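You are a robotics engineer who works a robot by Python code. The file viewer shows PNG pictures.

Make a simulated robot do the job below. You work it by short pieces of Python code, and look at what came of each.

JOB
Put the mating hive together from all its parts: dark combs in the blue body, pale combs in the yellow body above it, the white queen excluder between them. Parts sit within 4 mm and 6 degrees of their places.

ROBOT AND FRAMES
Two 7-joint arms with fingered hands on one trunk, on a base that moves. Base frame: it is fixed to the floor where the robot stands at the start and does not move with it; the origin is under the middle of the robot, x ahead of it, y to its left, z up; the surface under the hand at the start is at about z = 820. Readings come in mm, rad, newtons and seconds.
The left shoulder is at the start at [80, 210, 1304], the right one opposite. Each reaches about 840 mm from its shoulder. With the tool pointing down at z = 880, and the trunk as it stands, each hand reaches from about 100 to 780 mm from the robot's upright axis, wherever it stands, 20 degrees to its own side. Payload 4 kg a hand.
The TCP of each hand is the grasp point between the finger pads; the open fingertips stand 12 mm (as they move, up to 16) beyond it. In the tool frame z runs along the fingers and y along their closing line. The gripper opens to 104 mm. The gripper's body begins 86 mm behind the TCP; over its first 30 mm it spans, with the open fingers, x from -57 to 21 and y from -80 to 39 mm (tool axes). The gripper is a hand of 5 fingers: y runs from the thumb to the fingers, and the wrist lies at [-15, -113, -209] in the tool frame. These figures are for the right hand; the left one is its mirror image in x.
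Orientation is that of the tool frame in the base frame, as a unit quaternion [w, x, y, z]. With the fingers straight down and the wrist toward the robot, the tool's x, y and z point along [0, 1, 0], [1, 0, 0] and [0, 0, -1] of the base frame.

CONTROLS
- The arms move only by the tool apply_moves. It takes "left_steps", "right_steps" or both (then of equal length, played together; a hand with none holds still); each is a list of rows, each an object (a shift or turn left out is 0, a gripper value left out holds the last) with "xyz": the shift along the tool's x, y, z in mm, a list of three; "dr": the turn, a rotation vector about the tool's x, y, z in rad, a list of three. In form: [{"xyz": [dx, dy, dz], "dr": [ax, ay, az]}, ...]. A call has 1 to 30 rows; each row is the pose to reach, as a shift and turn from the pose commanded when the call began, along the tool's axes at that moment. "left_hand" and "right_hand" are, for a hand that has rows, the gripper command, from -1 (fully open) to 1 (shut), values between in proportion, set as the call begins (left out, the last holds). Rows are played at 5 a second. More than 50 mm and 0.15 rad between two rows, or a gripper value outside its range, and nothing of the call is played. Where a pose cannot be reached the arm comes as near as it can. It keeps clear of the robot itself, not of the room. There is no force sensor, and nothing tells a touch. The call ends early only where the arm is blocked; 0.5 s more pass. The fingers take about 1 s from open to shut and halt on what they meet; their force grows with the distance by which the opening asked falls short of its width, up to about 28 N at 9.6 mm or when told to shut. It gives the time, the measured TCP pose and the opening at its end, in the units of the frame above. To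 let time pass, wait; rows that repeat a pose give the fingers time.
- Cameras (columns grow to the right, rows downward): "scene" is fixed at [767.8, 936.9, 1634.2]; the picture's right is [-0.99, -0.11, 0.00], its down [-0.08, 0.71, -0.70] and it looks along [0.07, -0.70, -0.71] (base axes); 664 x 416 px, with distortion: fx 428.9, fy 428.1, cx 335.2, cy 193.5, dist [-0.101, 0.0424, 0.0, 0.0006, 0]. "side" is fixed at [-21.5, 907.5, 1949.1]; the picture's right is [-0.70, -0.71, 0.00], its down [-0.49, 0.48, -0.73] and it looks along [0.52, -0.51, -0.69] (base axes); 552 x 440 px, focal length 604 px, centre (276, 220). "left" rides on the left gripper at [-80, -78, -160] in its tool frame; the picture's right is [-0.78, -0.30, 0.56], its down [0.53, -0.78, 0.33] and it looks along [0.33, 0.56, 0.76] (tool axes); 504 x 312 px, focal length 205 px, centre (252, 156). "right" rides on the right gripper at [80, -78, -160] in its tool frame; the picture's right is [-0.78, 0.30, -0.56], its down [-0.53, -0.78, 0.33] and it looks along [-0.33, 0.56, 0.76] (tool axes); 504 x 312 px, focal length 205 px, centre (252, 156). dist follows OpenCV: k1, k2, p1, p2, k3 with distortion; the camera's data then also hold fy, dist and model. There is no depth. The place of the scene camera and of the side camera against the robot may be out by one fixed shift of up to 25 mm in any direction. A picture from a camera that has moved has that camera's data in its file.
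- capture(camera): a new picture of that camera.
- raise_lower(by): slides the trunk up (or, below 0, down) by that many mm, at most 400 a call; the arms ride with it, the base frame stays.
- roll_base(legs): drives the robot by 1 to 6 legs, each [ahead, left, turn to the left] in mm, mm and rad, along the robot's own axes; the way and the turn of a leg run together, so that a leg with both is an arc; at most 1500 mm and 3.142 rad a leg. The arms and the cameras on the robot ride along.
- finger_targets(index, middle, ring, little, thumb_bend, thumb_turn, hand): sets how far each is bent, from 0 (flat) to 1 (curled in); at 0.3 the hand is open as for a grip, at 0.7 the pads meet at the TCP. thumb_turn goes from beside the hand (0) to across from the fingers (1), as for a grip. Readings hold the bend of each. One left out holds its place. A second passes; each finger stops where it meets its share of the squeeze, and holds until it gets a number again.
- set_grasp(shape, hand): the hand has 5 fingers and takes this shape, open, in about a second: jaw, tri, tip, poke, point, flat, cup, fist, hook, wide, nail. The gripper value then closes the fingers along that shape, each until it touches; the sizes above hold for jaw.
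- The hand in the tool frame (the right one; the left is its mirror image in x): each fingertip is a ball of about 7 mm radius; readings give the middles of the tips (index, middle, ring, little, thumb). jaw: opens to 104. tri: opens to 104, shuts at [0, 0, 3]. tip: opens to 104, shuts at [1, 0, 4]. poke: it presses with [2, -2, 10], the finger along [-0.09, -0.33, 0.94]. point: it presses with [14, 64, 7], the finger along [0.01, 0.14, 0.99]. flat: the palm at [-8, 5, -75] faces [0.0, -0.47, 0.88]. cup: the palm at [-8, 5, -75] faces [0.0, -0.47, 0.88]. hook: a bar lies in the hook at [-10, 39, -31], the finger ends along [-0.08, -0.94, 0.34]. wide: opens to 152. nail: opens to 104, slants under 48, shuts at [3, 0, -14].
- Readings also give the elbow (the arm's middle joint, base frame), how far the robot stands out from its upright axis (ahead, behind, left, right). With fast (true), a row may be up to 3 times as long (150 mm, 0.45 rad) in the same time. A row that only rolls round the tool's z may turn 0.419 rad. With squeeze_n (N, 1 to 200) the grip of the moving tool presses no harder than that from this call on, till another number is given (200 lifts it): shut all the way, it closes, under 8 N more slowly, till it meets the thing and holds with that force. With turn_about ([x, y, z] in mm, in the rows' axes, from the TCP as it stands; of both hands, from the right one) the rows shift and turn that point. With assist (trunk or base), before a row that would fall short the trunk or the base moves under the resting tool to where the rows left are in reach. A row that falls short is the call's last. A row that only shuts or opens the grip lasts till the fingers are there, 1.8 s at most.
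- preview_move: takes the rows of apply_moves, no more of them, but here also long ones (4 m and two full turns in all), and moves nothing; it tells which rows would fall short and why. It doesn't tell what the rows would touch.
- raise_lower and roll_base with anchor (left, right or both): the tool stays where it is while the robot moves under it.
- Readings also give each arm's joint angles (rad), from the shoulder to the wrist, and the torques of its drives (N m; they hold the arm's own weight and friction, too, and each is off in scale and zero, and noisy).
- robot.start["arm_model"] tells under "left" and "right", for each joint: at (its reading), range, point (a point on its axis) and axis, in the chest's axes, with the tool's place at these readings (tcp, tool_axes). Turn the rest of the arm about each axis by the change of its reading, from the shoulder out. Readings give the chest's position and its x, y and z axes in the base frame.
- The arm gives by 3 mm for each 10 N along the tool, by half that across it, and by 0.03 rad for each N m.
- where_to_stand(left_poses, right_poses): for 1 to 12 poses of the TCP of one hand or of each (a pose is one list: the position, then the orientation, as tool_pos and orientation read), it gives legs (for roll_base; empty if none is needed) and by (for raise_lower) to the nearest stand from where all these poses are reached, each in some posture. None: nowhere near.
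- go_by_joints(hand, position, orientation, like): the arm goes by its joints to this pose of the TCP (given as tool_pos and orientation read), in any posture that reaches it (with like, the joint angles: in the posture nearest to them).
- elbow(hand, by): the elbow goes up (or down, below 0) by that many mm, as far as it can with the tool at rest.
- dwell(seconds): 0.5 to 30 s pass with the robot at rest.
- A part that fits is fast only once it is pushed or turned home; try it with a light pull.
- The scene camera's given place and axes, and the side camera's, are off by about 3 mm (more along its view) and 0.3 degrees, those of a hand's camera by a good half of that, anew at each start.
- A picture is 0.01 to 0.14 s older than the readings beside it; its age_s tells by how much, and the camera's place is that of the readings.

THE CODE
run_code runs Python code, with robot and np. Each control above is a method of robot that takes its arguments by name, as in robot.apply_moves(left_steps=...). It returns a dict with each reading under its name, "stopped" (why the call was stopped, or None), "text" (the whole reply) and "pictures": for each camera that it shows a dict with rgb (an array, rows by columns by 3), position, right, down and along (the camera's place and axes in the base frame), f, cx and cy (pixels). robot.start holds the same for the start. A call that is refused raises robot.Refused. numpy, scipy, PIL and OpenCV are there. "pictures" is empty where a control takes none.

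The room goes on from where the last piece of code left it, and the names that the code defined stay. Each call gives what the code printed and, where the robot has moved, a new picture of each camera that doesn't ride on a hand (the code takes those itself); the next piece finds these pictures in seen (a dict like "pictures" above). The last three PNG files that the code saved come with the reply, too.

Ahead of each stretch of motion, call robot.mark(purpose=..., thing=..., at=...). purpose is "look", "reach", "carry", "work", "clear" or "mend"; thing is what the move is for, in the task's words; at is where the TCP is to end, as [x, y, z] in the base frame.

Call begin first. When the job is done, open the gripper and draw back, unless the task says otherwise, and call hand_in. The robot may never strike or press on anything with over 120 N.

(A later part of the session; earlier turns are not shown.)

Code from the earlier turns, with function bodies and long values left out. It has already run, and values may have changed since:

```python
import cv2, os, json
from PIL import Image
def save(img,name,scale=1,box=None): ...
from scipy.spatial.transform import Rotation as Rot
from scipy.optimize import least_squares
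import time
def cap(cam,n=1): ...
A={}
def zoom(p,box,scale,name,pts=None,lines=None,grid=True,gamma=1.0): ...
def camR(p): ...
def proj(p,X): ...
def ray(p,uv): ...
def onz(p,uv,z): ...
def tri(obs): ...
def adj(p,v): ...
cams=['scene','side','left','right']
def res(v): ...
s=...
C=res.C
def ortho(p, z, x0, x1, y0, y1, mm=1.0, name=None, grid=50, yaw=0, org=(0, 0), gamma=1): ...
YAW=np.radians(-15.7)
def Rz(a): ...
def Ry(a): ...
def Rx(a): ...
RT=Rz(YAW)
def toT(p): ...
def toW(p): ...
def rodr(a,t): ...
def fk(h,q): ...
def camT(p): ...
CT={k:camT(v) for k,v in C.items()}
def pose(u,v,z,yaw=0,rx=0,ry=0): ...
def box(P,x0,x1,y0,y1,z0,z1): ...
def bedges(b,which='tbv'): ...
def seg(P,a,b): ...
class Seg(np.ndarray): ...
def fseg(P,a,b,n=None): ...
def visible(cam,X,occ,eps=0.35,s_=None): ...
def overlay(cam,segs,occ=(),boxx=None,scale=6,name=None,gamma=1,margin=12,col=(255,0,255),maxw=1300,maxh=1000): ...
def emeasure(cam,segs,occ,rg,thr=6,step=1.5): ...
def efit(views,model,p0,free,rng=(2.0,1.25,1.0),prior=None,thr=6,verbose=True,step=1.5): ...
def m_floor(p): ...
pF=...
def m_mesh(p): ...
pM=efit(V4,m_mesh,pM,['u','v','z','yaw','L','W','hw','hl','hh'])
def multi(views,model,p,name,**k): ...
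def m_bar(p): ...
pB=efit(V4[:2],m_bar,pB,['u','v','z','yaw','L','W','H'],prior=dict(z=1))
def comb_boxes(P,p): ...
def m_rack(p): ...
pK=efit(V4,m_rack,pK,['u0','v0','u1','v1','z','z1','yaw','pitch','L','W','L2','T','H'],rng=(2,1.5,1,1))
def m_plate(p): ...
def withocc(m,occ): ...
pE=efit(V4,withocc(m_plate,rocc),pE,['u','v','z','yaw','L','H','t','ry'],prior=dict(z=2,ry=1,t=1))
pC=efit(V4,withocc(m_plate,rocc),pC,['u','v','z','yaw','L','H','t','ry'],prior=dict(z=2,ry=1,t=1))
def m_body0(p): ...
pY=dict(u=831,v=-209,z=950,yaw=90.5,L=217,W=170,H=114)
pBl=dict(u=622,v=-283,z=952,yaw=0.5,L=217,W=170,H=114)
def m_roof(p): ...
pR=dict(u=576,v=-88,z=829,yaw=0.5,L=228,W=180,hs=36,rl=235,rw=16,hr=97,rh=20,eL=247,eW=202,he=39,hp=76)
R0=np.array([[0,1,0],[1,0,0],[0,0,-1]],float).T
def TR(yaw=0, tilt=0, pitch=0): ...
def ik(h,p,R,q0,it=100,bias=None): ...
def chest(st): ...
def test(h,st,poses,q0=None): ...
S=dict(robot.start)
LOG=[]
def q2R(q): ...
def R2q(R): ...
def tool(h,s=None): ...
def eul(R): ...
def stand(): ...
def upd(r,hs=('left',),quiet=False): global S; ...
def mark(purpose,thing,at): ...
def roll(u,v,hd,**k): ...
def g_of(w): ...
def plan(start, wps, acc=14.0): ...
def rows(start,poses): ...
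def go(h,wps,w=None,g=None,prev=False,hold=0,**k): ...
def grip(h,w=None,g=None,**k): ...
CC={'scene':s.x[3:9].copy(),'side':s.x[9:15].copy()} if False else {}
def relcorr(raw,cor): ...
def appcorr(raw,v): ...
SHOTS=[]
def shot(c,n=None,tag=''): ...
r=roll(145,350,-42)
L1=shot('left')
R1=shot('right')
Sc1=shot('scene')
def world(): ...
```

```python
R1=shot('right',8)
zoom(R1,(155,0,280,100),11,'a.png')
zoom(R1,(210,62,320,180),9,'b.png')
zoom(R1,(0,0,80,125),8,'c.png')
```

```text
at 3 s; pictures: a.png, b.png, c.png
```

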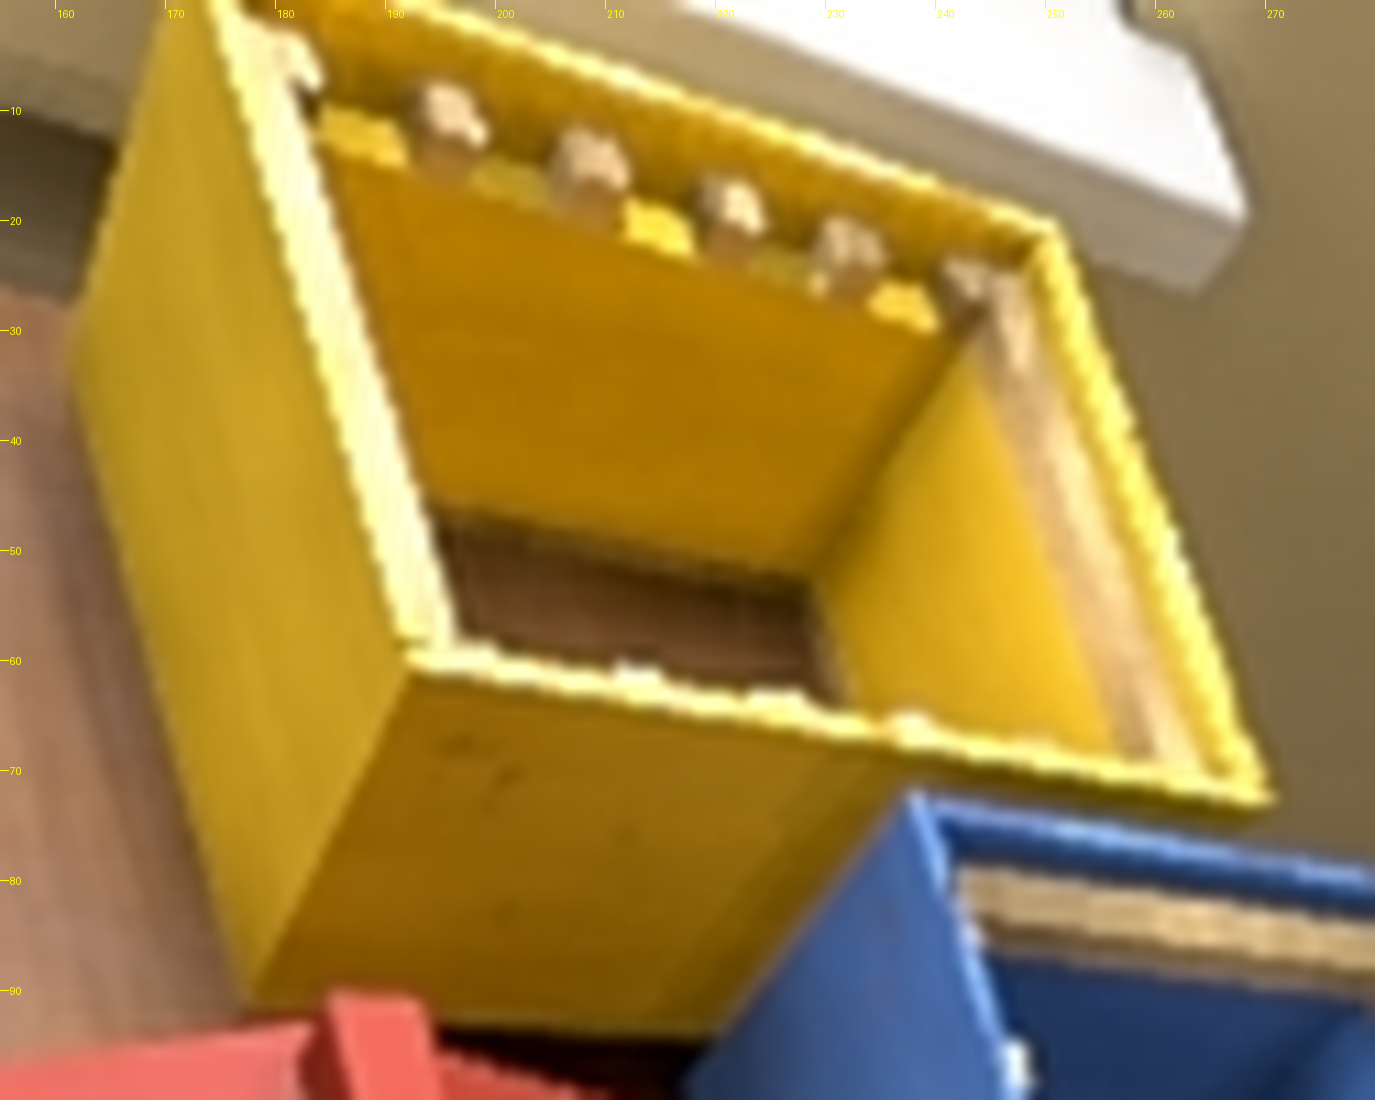

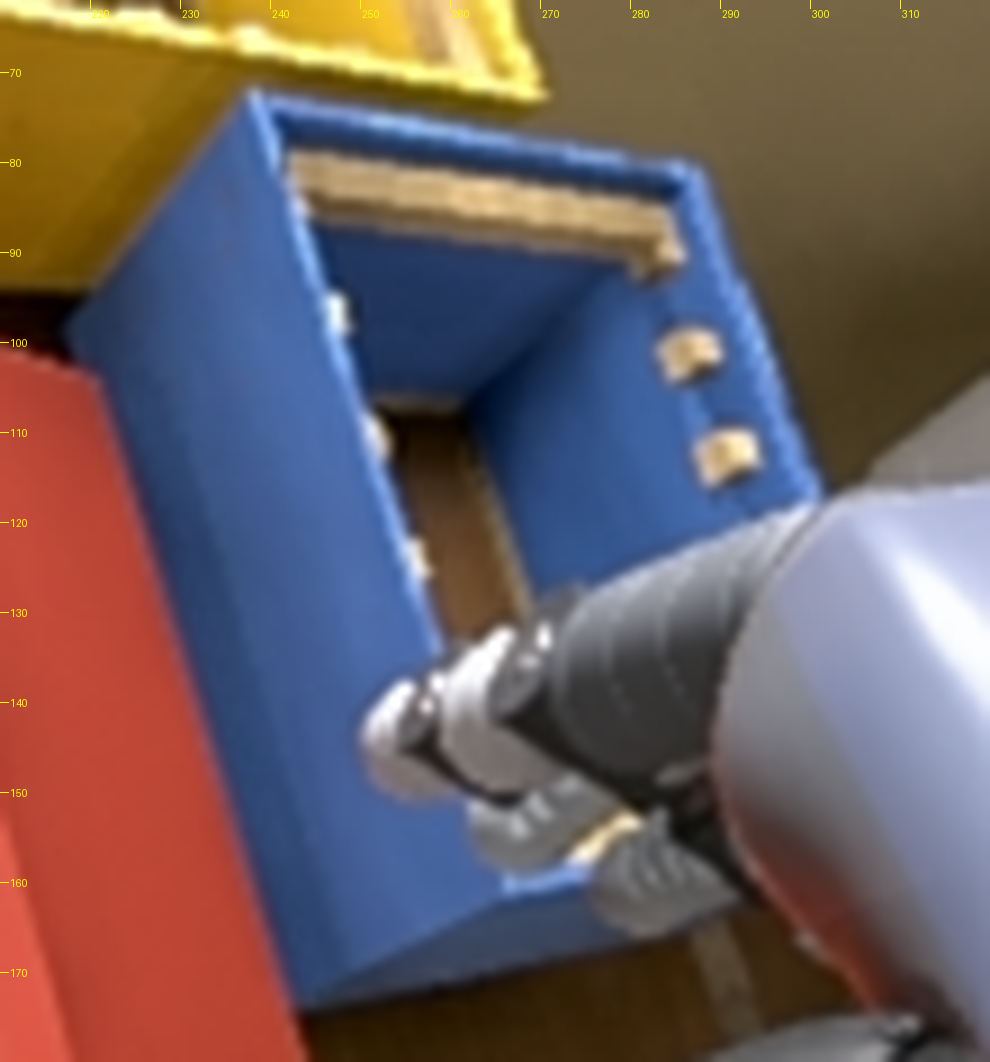

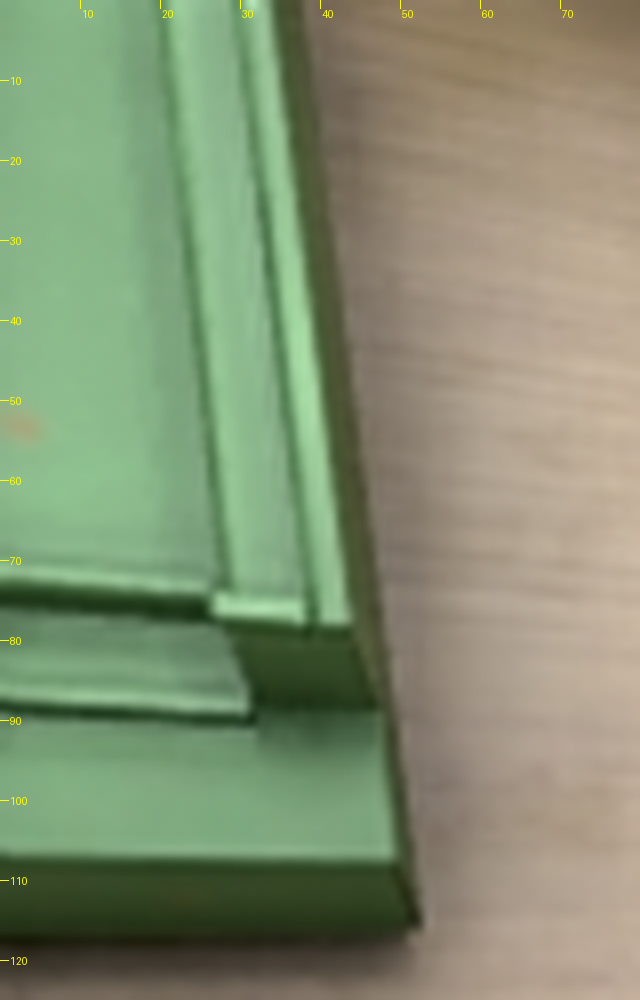

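```python
go('left',[((590,480,960),TR(3.7)),((583,495.5,845),TR(3.7)),((583,495,950),TR(3.7)),((700,300,960),TR(-60)),((838,203,920),TR(-90)),((838,203,866),TR(-90))],prev=True);
```

```text
27 rows; every row is in reach
left fingertips at the last pose, as now bent (base frame): [[840.0, -84.0, 863.0], [857.0, -90.0, 862.0], [873.0, -95.0, 866.0], [888.0, -97.0, 885.0], [878.0, 27.0, 864.0]]
at 3 s; pictures: scene, side
```

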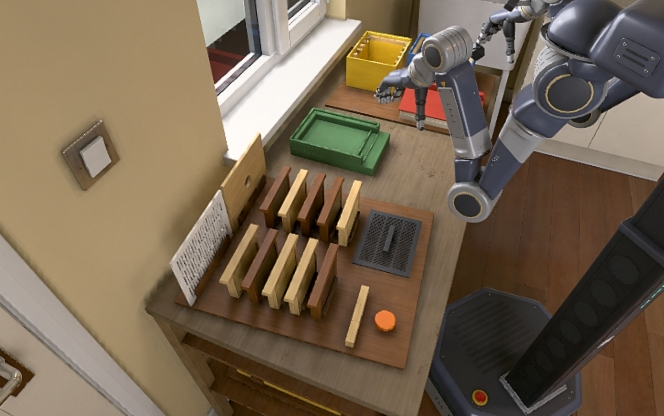

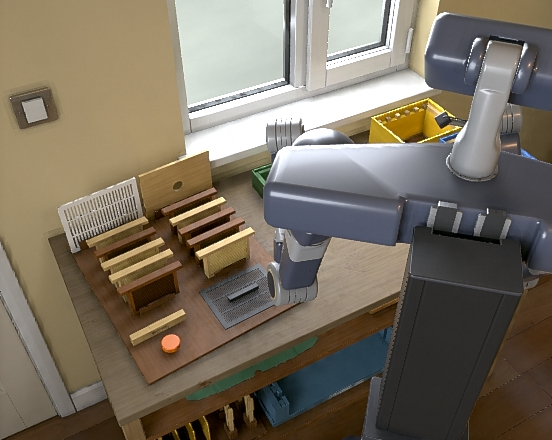

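```python
mark('reach','mesh floor',(583.2,495.5,845))
r=go('left',[((586,485,960),TR(0),42,60),((583.2,495.5,880),TR(3.7),30)],w=36)
print(S['left_fingertips'],S['left_bend'],S['left_joint angles'])
L2=shot('left'); Sc2=shot('scene')
overlay(L2,*world(),boxx=(0,0,504,312),scale=2.8,name='a.png')
zoom(Sc2,(340,110,520,290),6,'b.png')
```

```text
t=6.2 left [584.9 498.4 880.3] ypr [3.52, 0.0, 0.0] w 35.2 elbow [ 192.6  397.7 1049.5] chest z 1303.7
[[-6.1, 25.1, 3.4], [11.2, 25.0, 3.8], [27.1, 26.1, -0.5], [43.4, 27.7, -12.0], [-0.2, -26.3, 3.0]] [0.56, 0.56, 0.56, 0.56, 0.56, 1.0] [1.058, -0.51, 0.063, 2.138, 0.25, -1.014, -0.367]
at 6 s; pictures: scene, side, a.png, b.png
```

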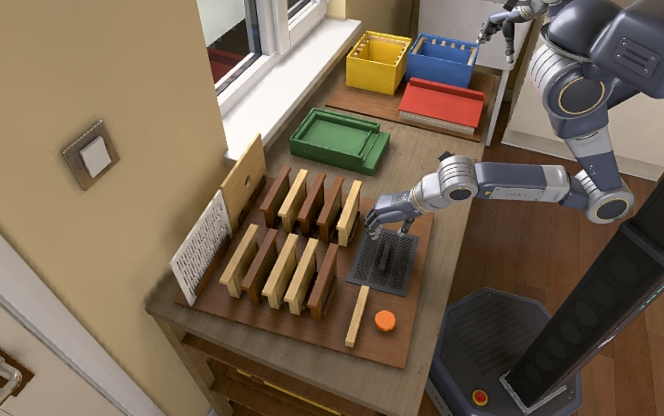

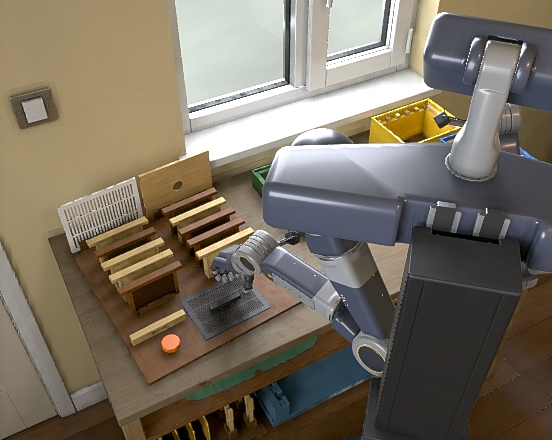

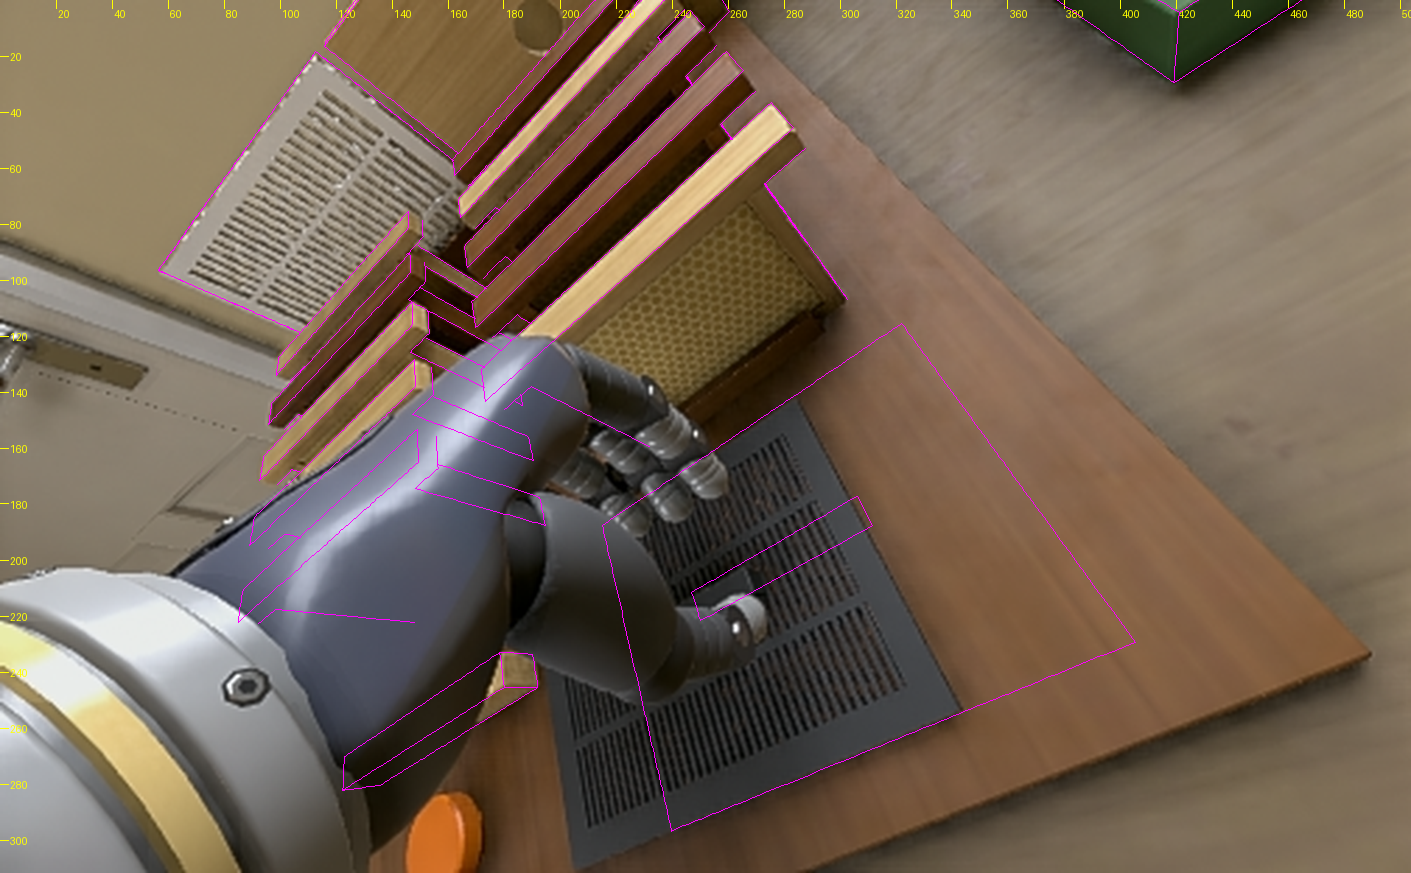

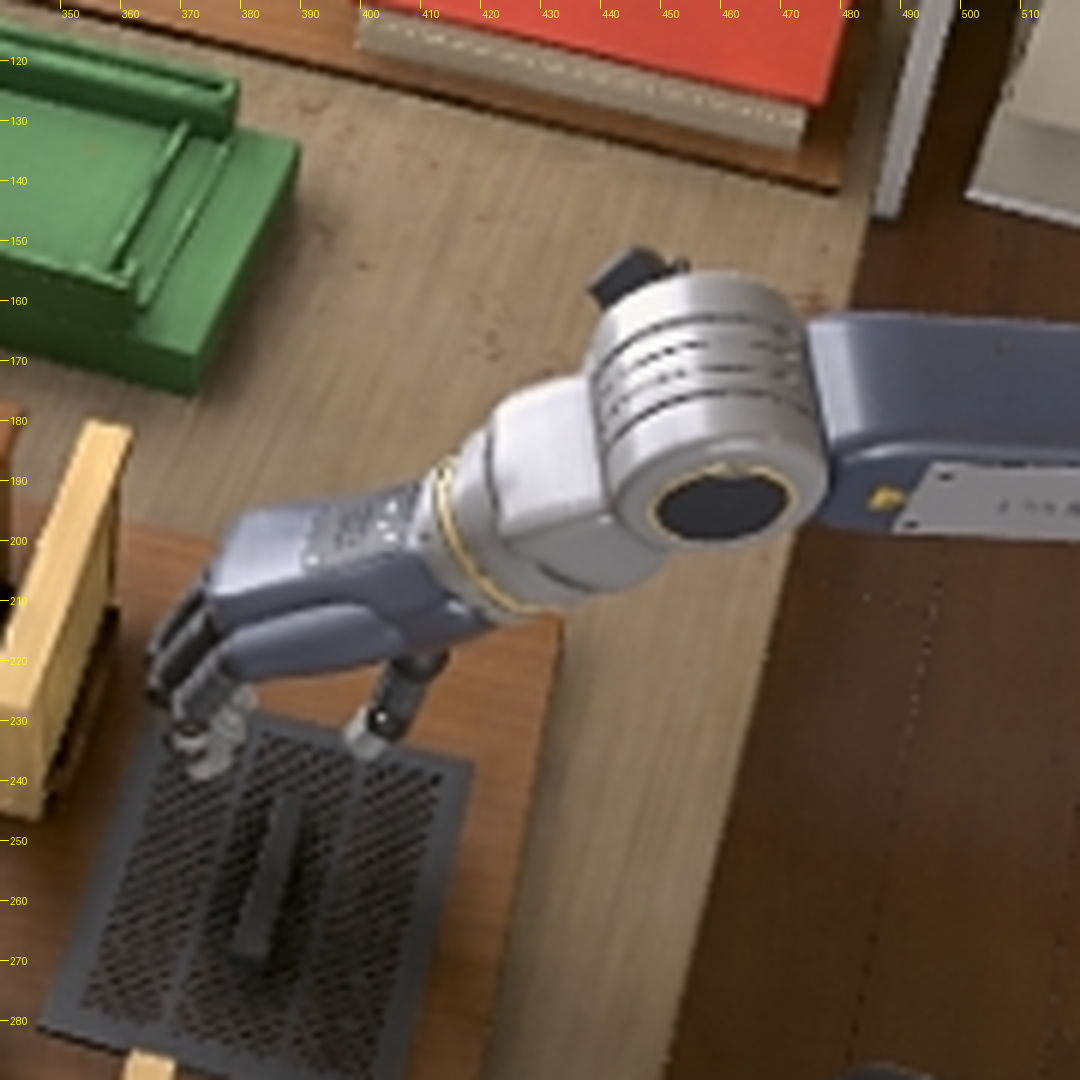

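```python
Sd2=shot('side')
d=np.abs(Sc2['rgb']-Sc1['rgb']).max(2); zoom(np.dstack([np.clip(d*4,0,255)]*3),(150,10,540,390),3,'a.png')
def handmask(cam,extra=()):
    m=np.zeros((312,504),np.uint8)
    P=np.array([(0,198),(58,198),(135,142),(172,115),(200,115),(240,135),(256,140),(264,172),(275,205),(292,262),(275,280),(235,262),(185,240),(168,270),(135,312),(0,312)])
    if cam=='right': P=np.c_[504-P[:,0],P[:,1]]
    cv2.fillPoly(m,[P.astype(np.int32)],1); return m>0
for q in [L1,L2,CT['left']]: q['mask']=handmask('left')
for q in [R1,CT['right']]: q['mask']=handmask('right')
print(onz(L2,(284,141),832),onz(L2,(343.5,254),832),onz(L2,(205,310),832))
pM.update(u=580,v=546,W=132)
pM=efit([L2,Sc2,Sd2],m_mesh,pM,['u','v','yaw'],rng=(4,3,2,1,1))
multi([L2,Sc2,Sd2],m_mesh,pM,'b.png',gamma=.7)
```

```text
[652.5 466.7 832. ] [518.7 457.7 832. ] [508.1 629.2 832. ]
{'u': 578.65, 'v': 547.1, 'yaw': 3.95} [(226, 0.12), (175, 0.18), (172, 0.16)]
at 6 s; pictures: a.png, b.png
```

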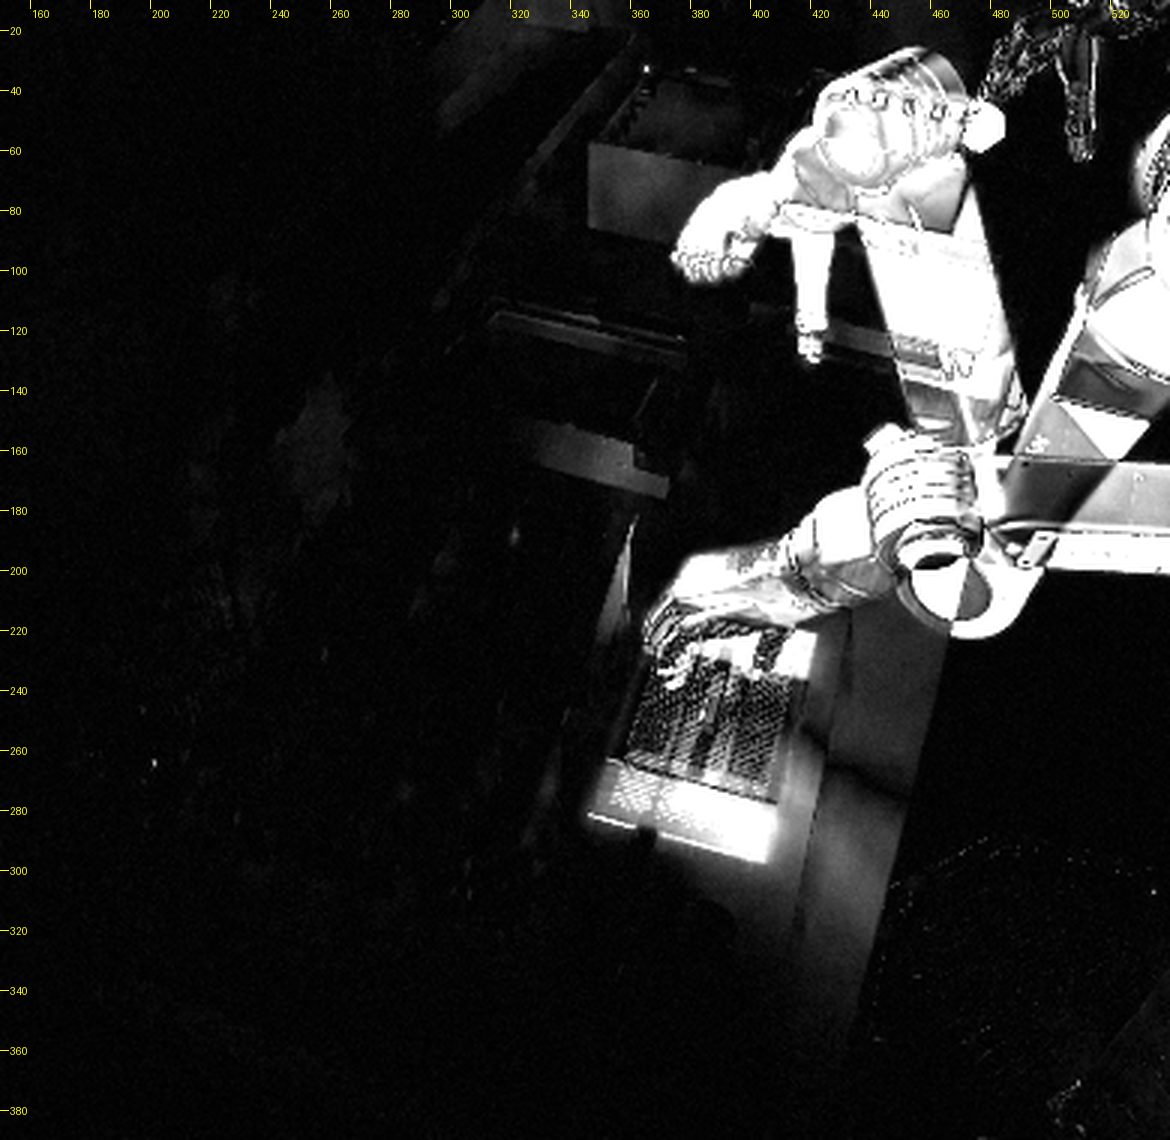

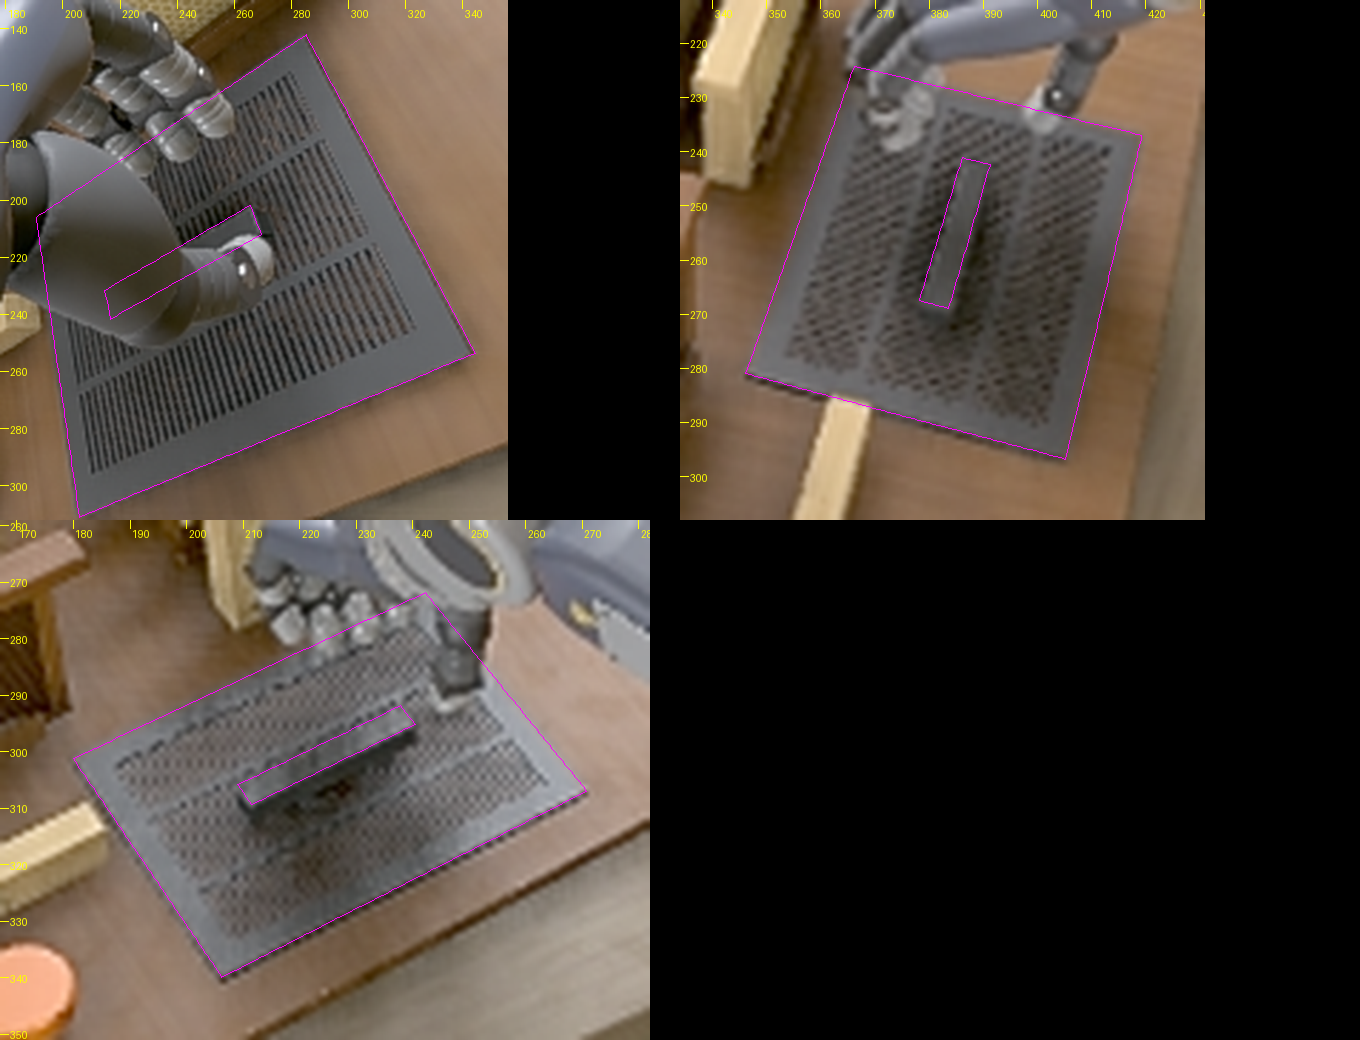

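```python
def m_tray(p):
    P=pose(p['u'],p['v'],p['z'],p['yaw']); b=box(P,0,p['L'],0,p['W'],-p['t'],0)
    return bedges(b,'t'),[b]
def jointfit(items,objs,free,rng=(1.5,1.0),pri=None,camfree=True,shotsig=(0.4,0.0015)):
    # items: (cam, [object names measured], [occluder names]); objs: name->(model,params); free: name->[keys]
    pri=pri or {}; keys=[(o,k) for o in free for k in free[o]]
    ctypes=sorted({it[0]['cam'] for it in items}) if camfree else []
    hand=[i for i,it in enumerate(items) if it[0]['cam'] in('left','right')]
    x=np.r_[[objs[o][1][k] for o,k in keys],np.concatenate([CC[c] for c in ctypes]) if ctypes else [],np.zeros(6*len(hand))]; x0=x.copy(); nk=len(keys); nc=6*len(ctypes)
    def cams_of(x):
        out=[]
        for i,it in enumerate(items):
            c=it[0]; v=x[nk+6*ctypes.index(c['cam']):][:6] if ctypes else CC[c['cam']]
            if i in hand: v=v+x[nk+nc+6*hand.index(i):][:6]
            q=appcorr(c['raw'],v); q['mask']=c.get('mask'); out.append(q)
        return out
    def par(x,o): 
        p=dict(objs[o][1]); p.update({k:x[j] for j,(oo,k) in enumerate(keys) if oo==o}); return p
    cache={}
    def segs(x,o):
        key=(o,tuple(x[j] for j,(oo,k) in enumerate(keys) if oo==o))
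        if key not in cache:
            m=objs[o][0](par(x,o)); cache[key]=(m[0],m[1],np.array([np.asarray(a) for a in m[0]]))
        return cache[key]
    for rg in rng:
        cs=cams_of(x); M=[]
        for i,it in enumerate(items):
            occ=sum([segs(x,o)[1] for o in list(it[1])+list(it[2] if len(it)>2 else [])],[])
            for o in it[1]:
                m=emeasure(cs[i],segs(x,o)[0],occ,rg,step=2.5)
                if len(m): M.append((i,o,m))
        def rs(x,sep=False):
            cs=cams_of(x); out=[]
            for i,o,m in M:
                Sg=segs(x,o)[2]; k=m[:,0].astype(int); X=Sg[k,0]+m[:,1:2]*(Sg[k,1]-Sg[k,0])
                e=((proj(cs[i],X)-m[:,2:4])*m[:,4:6]).sum(1)*m[:,6]/0.3
                out.append(e if sep else np.sign(e)*np.sqrt(np.log1p(e*e))*0.35)
            if sep: return out
            out.append(np.array([(x[j]-x0[j])/pri.get((o,k),pri.get(k,10)) for j,(o,k) in enumerate(keys)]))
            for j,c in enumerate(ctypes):
                v=x[nk+6*j:][:6]; out.append(np.r_[v[:3]/1.5,v[3:]/0.003] if c in('left','right') else np.r_[(v[:3]-x0[nk+6*j:][:3])/8,v[3:]/0.005])
            out.append(x[nk+nc:]/np.tile([shotsig[0]]*3+[shotsig[1]]*3,len(hand)))
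            return np.concatenate(out)
        sc=np.r_[np.ones(nk),np.tile([1,1,1,.002,.002,.002],len(ctypes)+len(hand))]
        x=least_squares(rs,x,x_scale=sc,max_nfev=12,diff_step=None).x
    for o in free:
        objs[o][1].update({k:float(v) for k,v in par(x,o).items() if k in free[o]}); print(o,{k:round(objs[o][1][k],2) for k in free[o]})
    for j,c in enumerate(ctypes): CC[c]=x[nk+6*j:][:6].copy(); print(c,CC[c]*[1,1,1,1e3,1e3,1e3])
    for j,i in enumerate(hand): print('shot',i,x[nk+nc+6*j:][:6]*[1,1,1,1e3,1e3,1e3])
    print([(i,o,len(e),round(float(np.median(np.abs(e)))*.3,2)) for (i,o,m),e in zip(M,rs(x,True))])
    for it,q in zip(items,cams_of(x)): it[0].update({k:q[k] for k in('position','right','down','along')})
pM0=dict(pM,u=583.2,v=495.5,yaw=3.7); pK['z1']=0
R1['mask']=handmask('right')
m=np.zeros((416,664),bool); m[:120,450:]=0; m[35:72,450:470]=1; CT['scene']['mask']=m
m=np.zeros((440,552),np.uint8); cv2.fillPoly(m,[np.array([(398,170),(402,140),(420,125),(455,120),(490,90),(552,90),(552,260),(515,200),(490,142),(460,155),(455,195),(442,193),(434,152),(418,152),(408,170)])],1); m[222:,405:462]=1; CT['side']['mask']=m>0
OB=dict(F=(m_floor,pF),M0=(m_mesh,pM0),M=(m_mesh,pM),B=(m_bar,pB),K=(m_rack,pK),Y=(m_body0,pY),Bl=(m_body0,pBl),R=(m_roof,pR),C=(m_plate,pC),E=(m_plate,pE))
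pF.update(h1=857,r1=-87,r0=-110,h0=854)
_mf=m_floor
def m_floor_nr(p): s_,o=_mf(p); return s_[:-4],o
OB['F']=(m_floor_nr,pF)
pBl.update(u=624.5,z=951)
t=time.time()
jointfit([(CT['scene'],['F','M0','B','K','Y','Bl','R']),(CT['side'],['F','M0','B','K','Y','Bl','R']),(CT['left'],['F','M0','K']),(CT['right'],['F','M0','K','R']),
 (L1,['F','M0','K','Y','R']),(R1,['F','Y','Bl','R']),(L2,['F','M','K','B'])],OB,
 dict(F=['u','v','yaw','L','W','land','z0','zb','zs','zt','iw','xf','rt'],M0=['u','v','yaw','z','L','W','hh'],M=['u','v','yaw'],B=['u','v','yaw','H'],K=['u0','v0','u1','v1','z','yaw','pitch','L','W','L2','H'],
      Y=['u','v','z','yaw','L','W','H'],Bl=['u','v','z','yaw','L','W'],R=['u','v','yaw','L','W','rl','rw','hr','eL','eW','he','hp']),rng=(2,1.25,1))
print(time.time()-t)
```

```text
F {'u': 836.59, 'v': 201.88, 'yaw': -0.15, 'L': 217.02, 'W': 169.71, 'land': 34.01, 'z0': 819.01, 'zb': 848.5, 'zs': 869.71, 'zt': 877.25, 'iw': 134.63, 'xf': 91.45, 'rt': 5.28}
M0 {'u': 583.86, 'v': 494.77, 'yaw': 3.74, 'z': 830.25, 'L': 172.11, 'W': 134.04, 'hh': 13.25}
M {'u': 578.69, 'v': 545.61, 'yaw': 3.93}
B {'u': 585.71, 'v': 710.63, 'yaw': 5.4, 'H': 19.63}
K {'u0': 687.87, 'v0': 488.0, 'u1': 669.72, 'v1': 687.44, 'z': 915.43, 'yaw': 5.15, 'pitch': 46.1, 'L': 154.27, 'W': 19.03, 'L2': 120.18, 'H': 87.17}
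Y {'u': 834.96, 'v': -213.57, 'z': 944.72, 'yaw': 90.44, 'L': 218.24, 'W': 172.15, 'H': 108.77}
Bl {'u': 625.86, 'v': -290.33, 'z': 948.78, 'yaw': -0.37, 'L': 215.62, 'W': 168.63}
R {'u': 577.66, 'v': -91.68, 'yaw': -0.17, 'L': 236.56, 'W': 189.93, 'rl': 232.77, 'rw': 17.49, 'hr': 92.1, 'eL': 246.78, 'eW': 209.49, 'he': 35.63, 'hp': 71.28}
left [ 1.3  0.2 -1.2  1.4  0.2 -1.6]
right [ 1.2 -0.1  3.7 -1.4 -0.1 -0. ]
scene [  7.1  11.4 -20.4  -7.6   1.9   0. ]
side [ -3.6   3.4 -12.2   3.3  -3.3   0.8]
shot 2 [ 0.   0.  -0.   0.1 -0.3 -0.2]
shot 3 [-0.1 -0.1  0.4 -0.3 -0.7  0.3]
shot 4 [ 0.2  0.1 -0.  -0.   0.6 -0.1]
shot 5 [ 0.2  0.1 -0.1 -0.1  0.7 -0.3]
shot 6 [-0.1 -0.2 -0.   0.2 -0.3 -0.1]
[(0, 'F', 235, 0.12), (0, 'M0', 104, 0.11), (0, 'B', 73, 0.22), (0, 'K', 655, 0.14), (0, 'Y', 109, 0.11), (0, 'Bl', 79, 0.32), (0, 'R', 165, 0.16), (1, 'F', 247, 0.1), (1, 'M0', 109, 0.12), (1, 'B', 72, 0.1), (1, 'K', 624, 0.08), (1, 'Y', 87, 0.08), (1, 'Bl', 44, 0.26), (1, 'R', 145, 0.09), (2, 'F', 83, 0.18), (2, 'M0', 81, 0.13), (2, 'K', 493, 0.14), (3, 'F', 211, 0.11), (3, 'M0', 117, 0.05), (3, 'K', 116, 0.3), (3, 'R', 148, 0.11), (4, 'F', 196, 0.13), (4, 'M0', 54, 0.07), (4, 'K', 195, 0.06), (4, 'Y', 78, 0.14), (4, 'R', 155, 0.15), (5, 'F', 57, 0.13), (5, 'Y', 153, 0.14), (5, 'Bl', 68, 0.22), (5, 'R', 236, 0.1), (6, 'F', 43, 0.14), (6, 'M', 135, 0.09), (6, 'K', 764, 0.09), (6, 'B', 6, 0.09)]
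81.66119527816772
at 6 s; pictures: none, as the robot has not moved
```

```python
mark('reach','mesh floor',(578.7,545.8,843.5))
r=go('left',[((578.7,545.8,866),TR(3.9),30,14),((578.7,545.8,843.5),TR(3.9),12)])
L3=shot('left'); L3['mask']=handmask('left')
overlay(L3,*m_mesh(pM),boxx=(150,60,450,312),scale=4,name='a.png',gamma=.7)
```

```text
t=7.6 left [578.3 544.1 845.1] ypr [3.93, -0.09, -0.07] w 35.3 elbow [ 203.   399.2 1043.6] chest z 1304.8
at 8 s; pictures: scene, side, a.png
```

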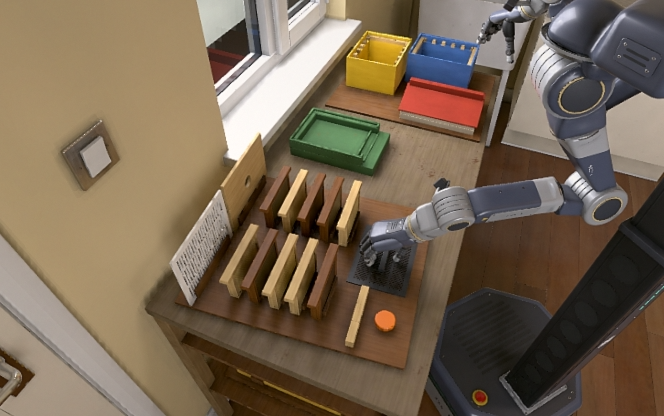

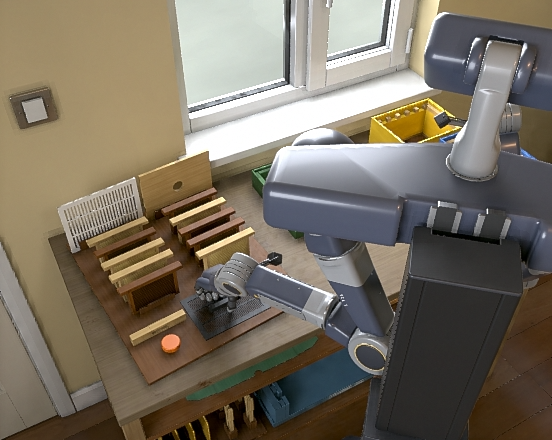

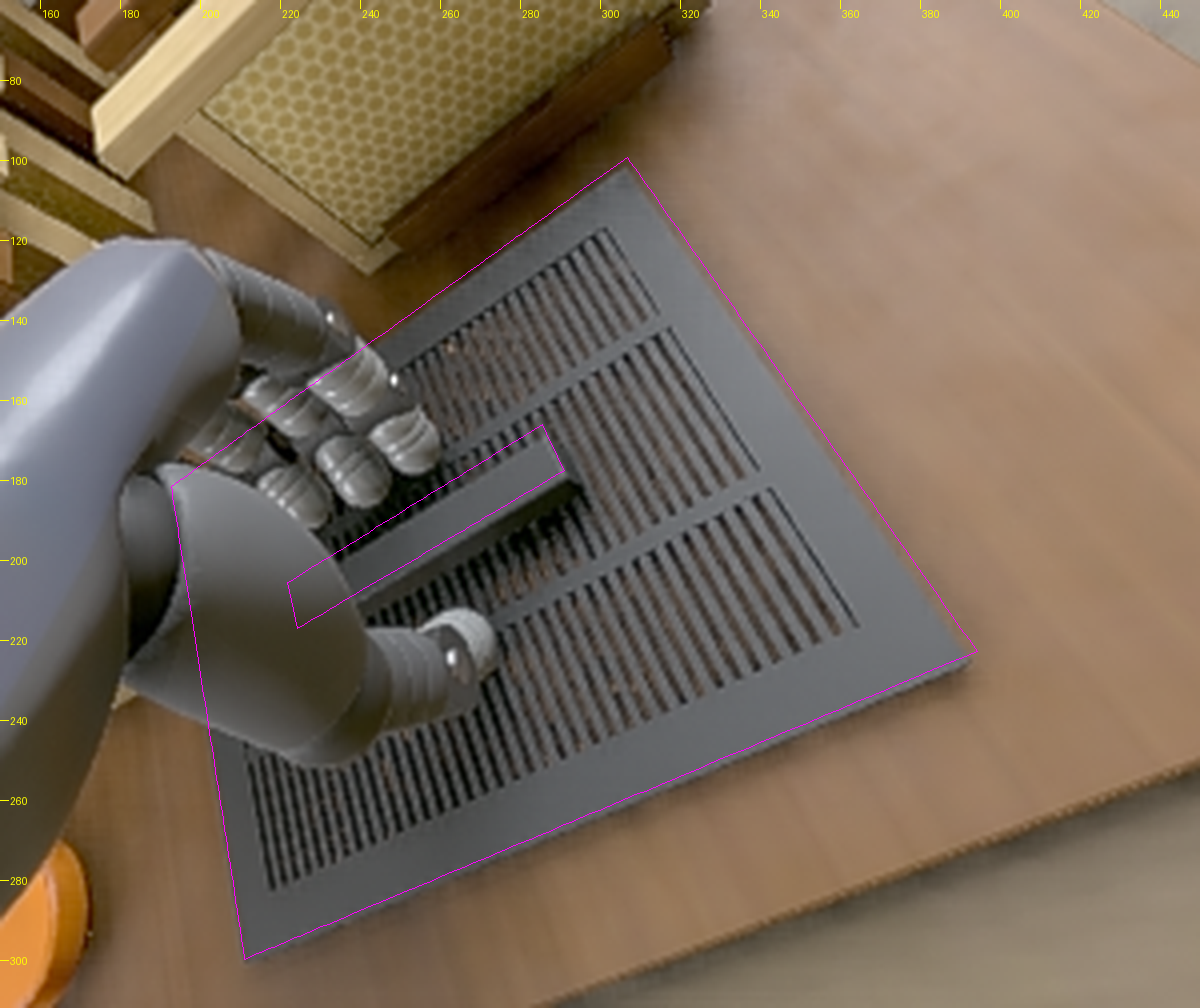

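```python
def locate(q,models,sig=(1.5,0.003),rng=(2.5,1.5,1.0),occ=(),verbose=True):
    # refine a hand picture's pose against things whose place is known; returns the tool pose that fits
    base=appcorr(q['raw'],CC[q['cam']]); base['mask']=q.get('mask'); v=np.zeros(6)
    segs=sum([m[0] for m in models],[]); oc=sum([m[1] for m in models],[])+list(occ); Sg=np.array([np.asarray(a) for a in segs])
    for rg in rng:
        m=emeasure(appcorr(base,v),segs,oc,rg); k=m[:,0].astype(int); X=Sg[k,0]+m[:,1:2]*(Sg[k,1]-Sg[k,0])
        def rs(v):
            e=((proj(appcorr(base,v),X)-m[:,2:4])*m[:,4:6]).sum(1)*m[:,6]/0.3
            return np.r_[np.sign(e)*np.sqrt(np.log1p(e*e))*0.5,v[:3]/sig[0],v[3:]/sig[1]]
        v=least_squares(rs,v,x_scale=[1,1,1,.002,.002,.002]).x
    new=appcorr(base,v); q.update({k:new[k] for k in('position','right','down','along')})
    p,R=tool(q['cam'],q['S']); D=camR(new).T@camR(base); pt=new['position']+D@(p-base['position']); q['tool']=(pt,D@R)
    if verbose: print('located tool',pt,eul(D@R),'read',p,eul(R),'n',len(m),'med',round(float(np.median(np.abs(((proj(new,X)-m[:,2:4])*m[:,4:6]).sum(1)))),2))
    return q['tool']
pM.update(z=pM0['z'],L=171.7,W=133,hh=13.2)
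locate(L3,[m_mesh(pM),m_rack(pK),m_floor_nr(pF)])
CMD={'left':(np.array([578.2,544.8,844.0]),TR(3.9)),'right':tool('right')}; NK={'left':3,'right':1}
def fuse(h,free=True):
    if not free: return
    p,R=tool(h); NK[h]+=1; k=max(1/NK[h],0.25); c,Rc=CMD[h]
    CMD[h]=(c+k*(p-c),Rot.from_rotvec(k*Rot.from_matrix(R@Rc.T).as_rotvec()).as_matrix()@Rc)
def go(h,wps,w=None,g=None,prev=False,hold=0,free=True,acc=14.,**k):
    st=CMD[h]; P=plan(st,wps,acc); P=P+[P[-1]]*hold
    if prev:
        r=robot.preview_move(**{h+'_steps':rows(st,P[::max(1,(len(P)+28)//29)]+[P[-1]])}); print(len(P),'rows;',r['text']); return P
    if w is not None: g=g_of(w)
    while P:
        n=len(P) if len(P)<=30 else (len(P)+1)//2 if len(P)<=60 else 30
        a={h+'_steps':rows(CMD[h],P[:n])}
        if g is not None: a[h+'_hand']=g
        r=robot.apply_moves(**a,**k); upd(r,(h,)); CMD[h]=P[n-1]
        if r.get('stopped') or np.linalg.norm(tool(h)[0]-CMD[h][0])>8:
            print(r['text']); 
            if r.get('stopped'): CMD[h]=tool(h); NK[h]=1
            return r
        fuse(h,free); P=P[n:]
    return r
mark('reach','mesh floor',(578.2,544.8,844))
r=grip('left',g=1,squeeze_n=18)
L4=shot('left'); L4['mask']=handmask('left')
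overlay(L4,*m_mesh(pM),boxx=(150,60,450,312),scale=4,name='a.png',gamma=.7)
```

```text
located tool [578.7 542.7 846.5] [4.07, -0.1, -0.01] read [578.3 544.1 845.1] [3.93, -0.09, -0.07] n 1630 med 0.14
t=8.3 left [577.  543.5 845.5] ypr [4.09, 0.18, 0.14] w 21.2 elbow [ 203.   399.2 1043.6] chest z 1304.8
[[-6.0, 17.4, 4.5], [11.3, 16.5, 3.4], [26.6, 18.6, 0.3], [43.1, 18.9, -12.2], [-0.7, -22.3, 4.4]]
at 8 s; pictures: scene, side, a.png
```

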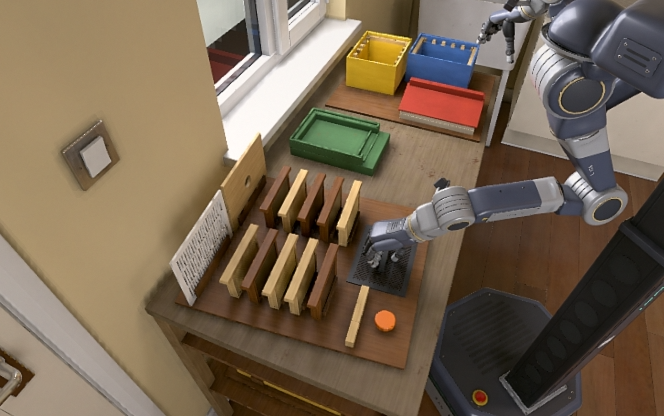

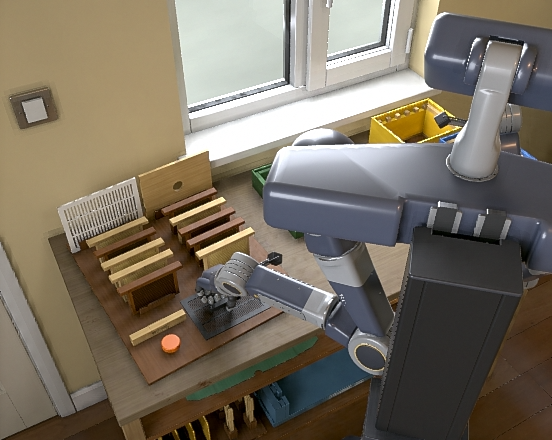

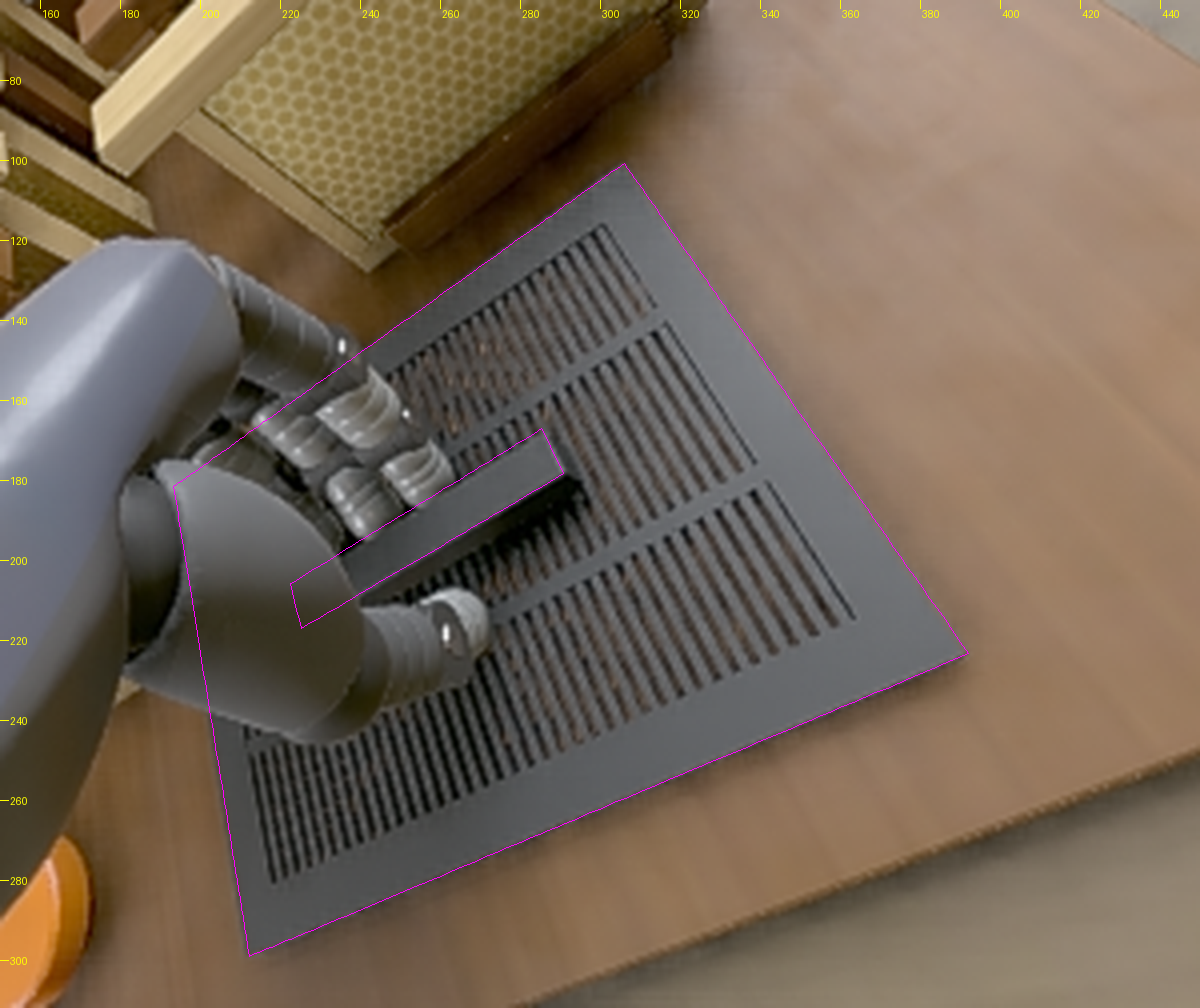

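```python
def tips(h,s):
    p,R=tool(h,s); return np.array(s[h+'_fingertips'])@R.T+p
def circles(cam,Ps,r=7):
    L=[]
    for P in Ps:
        d=P-cam['position']; d/=np.linalg.norm(d); a=np.cross(d,[0,0,1.]); a/=np.linalg.norm(a); b=np.cross(d,a)
        L.append(list(proj(cam,[P+r*(a*np.cos(t)+b*np.sin(t)) for t in np.linspace(0,6.3,24)])))
    return L
Sc4=shot('scene'); Sd4=shot('side')
ims=[]
for c,s_ in [(Sc2,Sc2['S']),(Sd2,Sd2['S']),(Sc4,S),(Sd4,S)]:
    c=appcorr(c['raw'],CC[c['cam']]); T_=tips('left',s_); uv=proj(c,T_).mean(0).astype(int)
    ims.append(zoom(c,(uv[0]-28,uv[1]-24,uv[0]+28,uv[1]+18),12,None,lines=circles(c,T_),gamma=.6))
out=Image.new('RGB',(1344,1008))
for i,im in enumerate(ims): out.paste(im,(672*(i%2),504*(i//2)))
out.save('a.png')
c=appcorr(L2['raw'],CC['left']); zoom(c,(200,130,300,250),8,'b.png',lines=circles(c,tips('left',L2['S'])),gamma=.7)
print(S['left_bend'],S['left_joint torques'],L3['S']['left_joint torques'],L2['S']['left_joint torques'])
```

```text
[0.62, 0.63, 0.62, 0.62, 0.61, 1.0] [-0.39, 0.51, 0.44, 5.77, 0.04, 0.66, 0.01] [-0.31, -0.1, 0.88, 5.67, -0.06, 0.43, -0.02] [0.02, -0.29, 0.37, 8.11, 0.2, 0.76, -0.02]
at 8 s; pictures: a.png, b.png
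```

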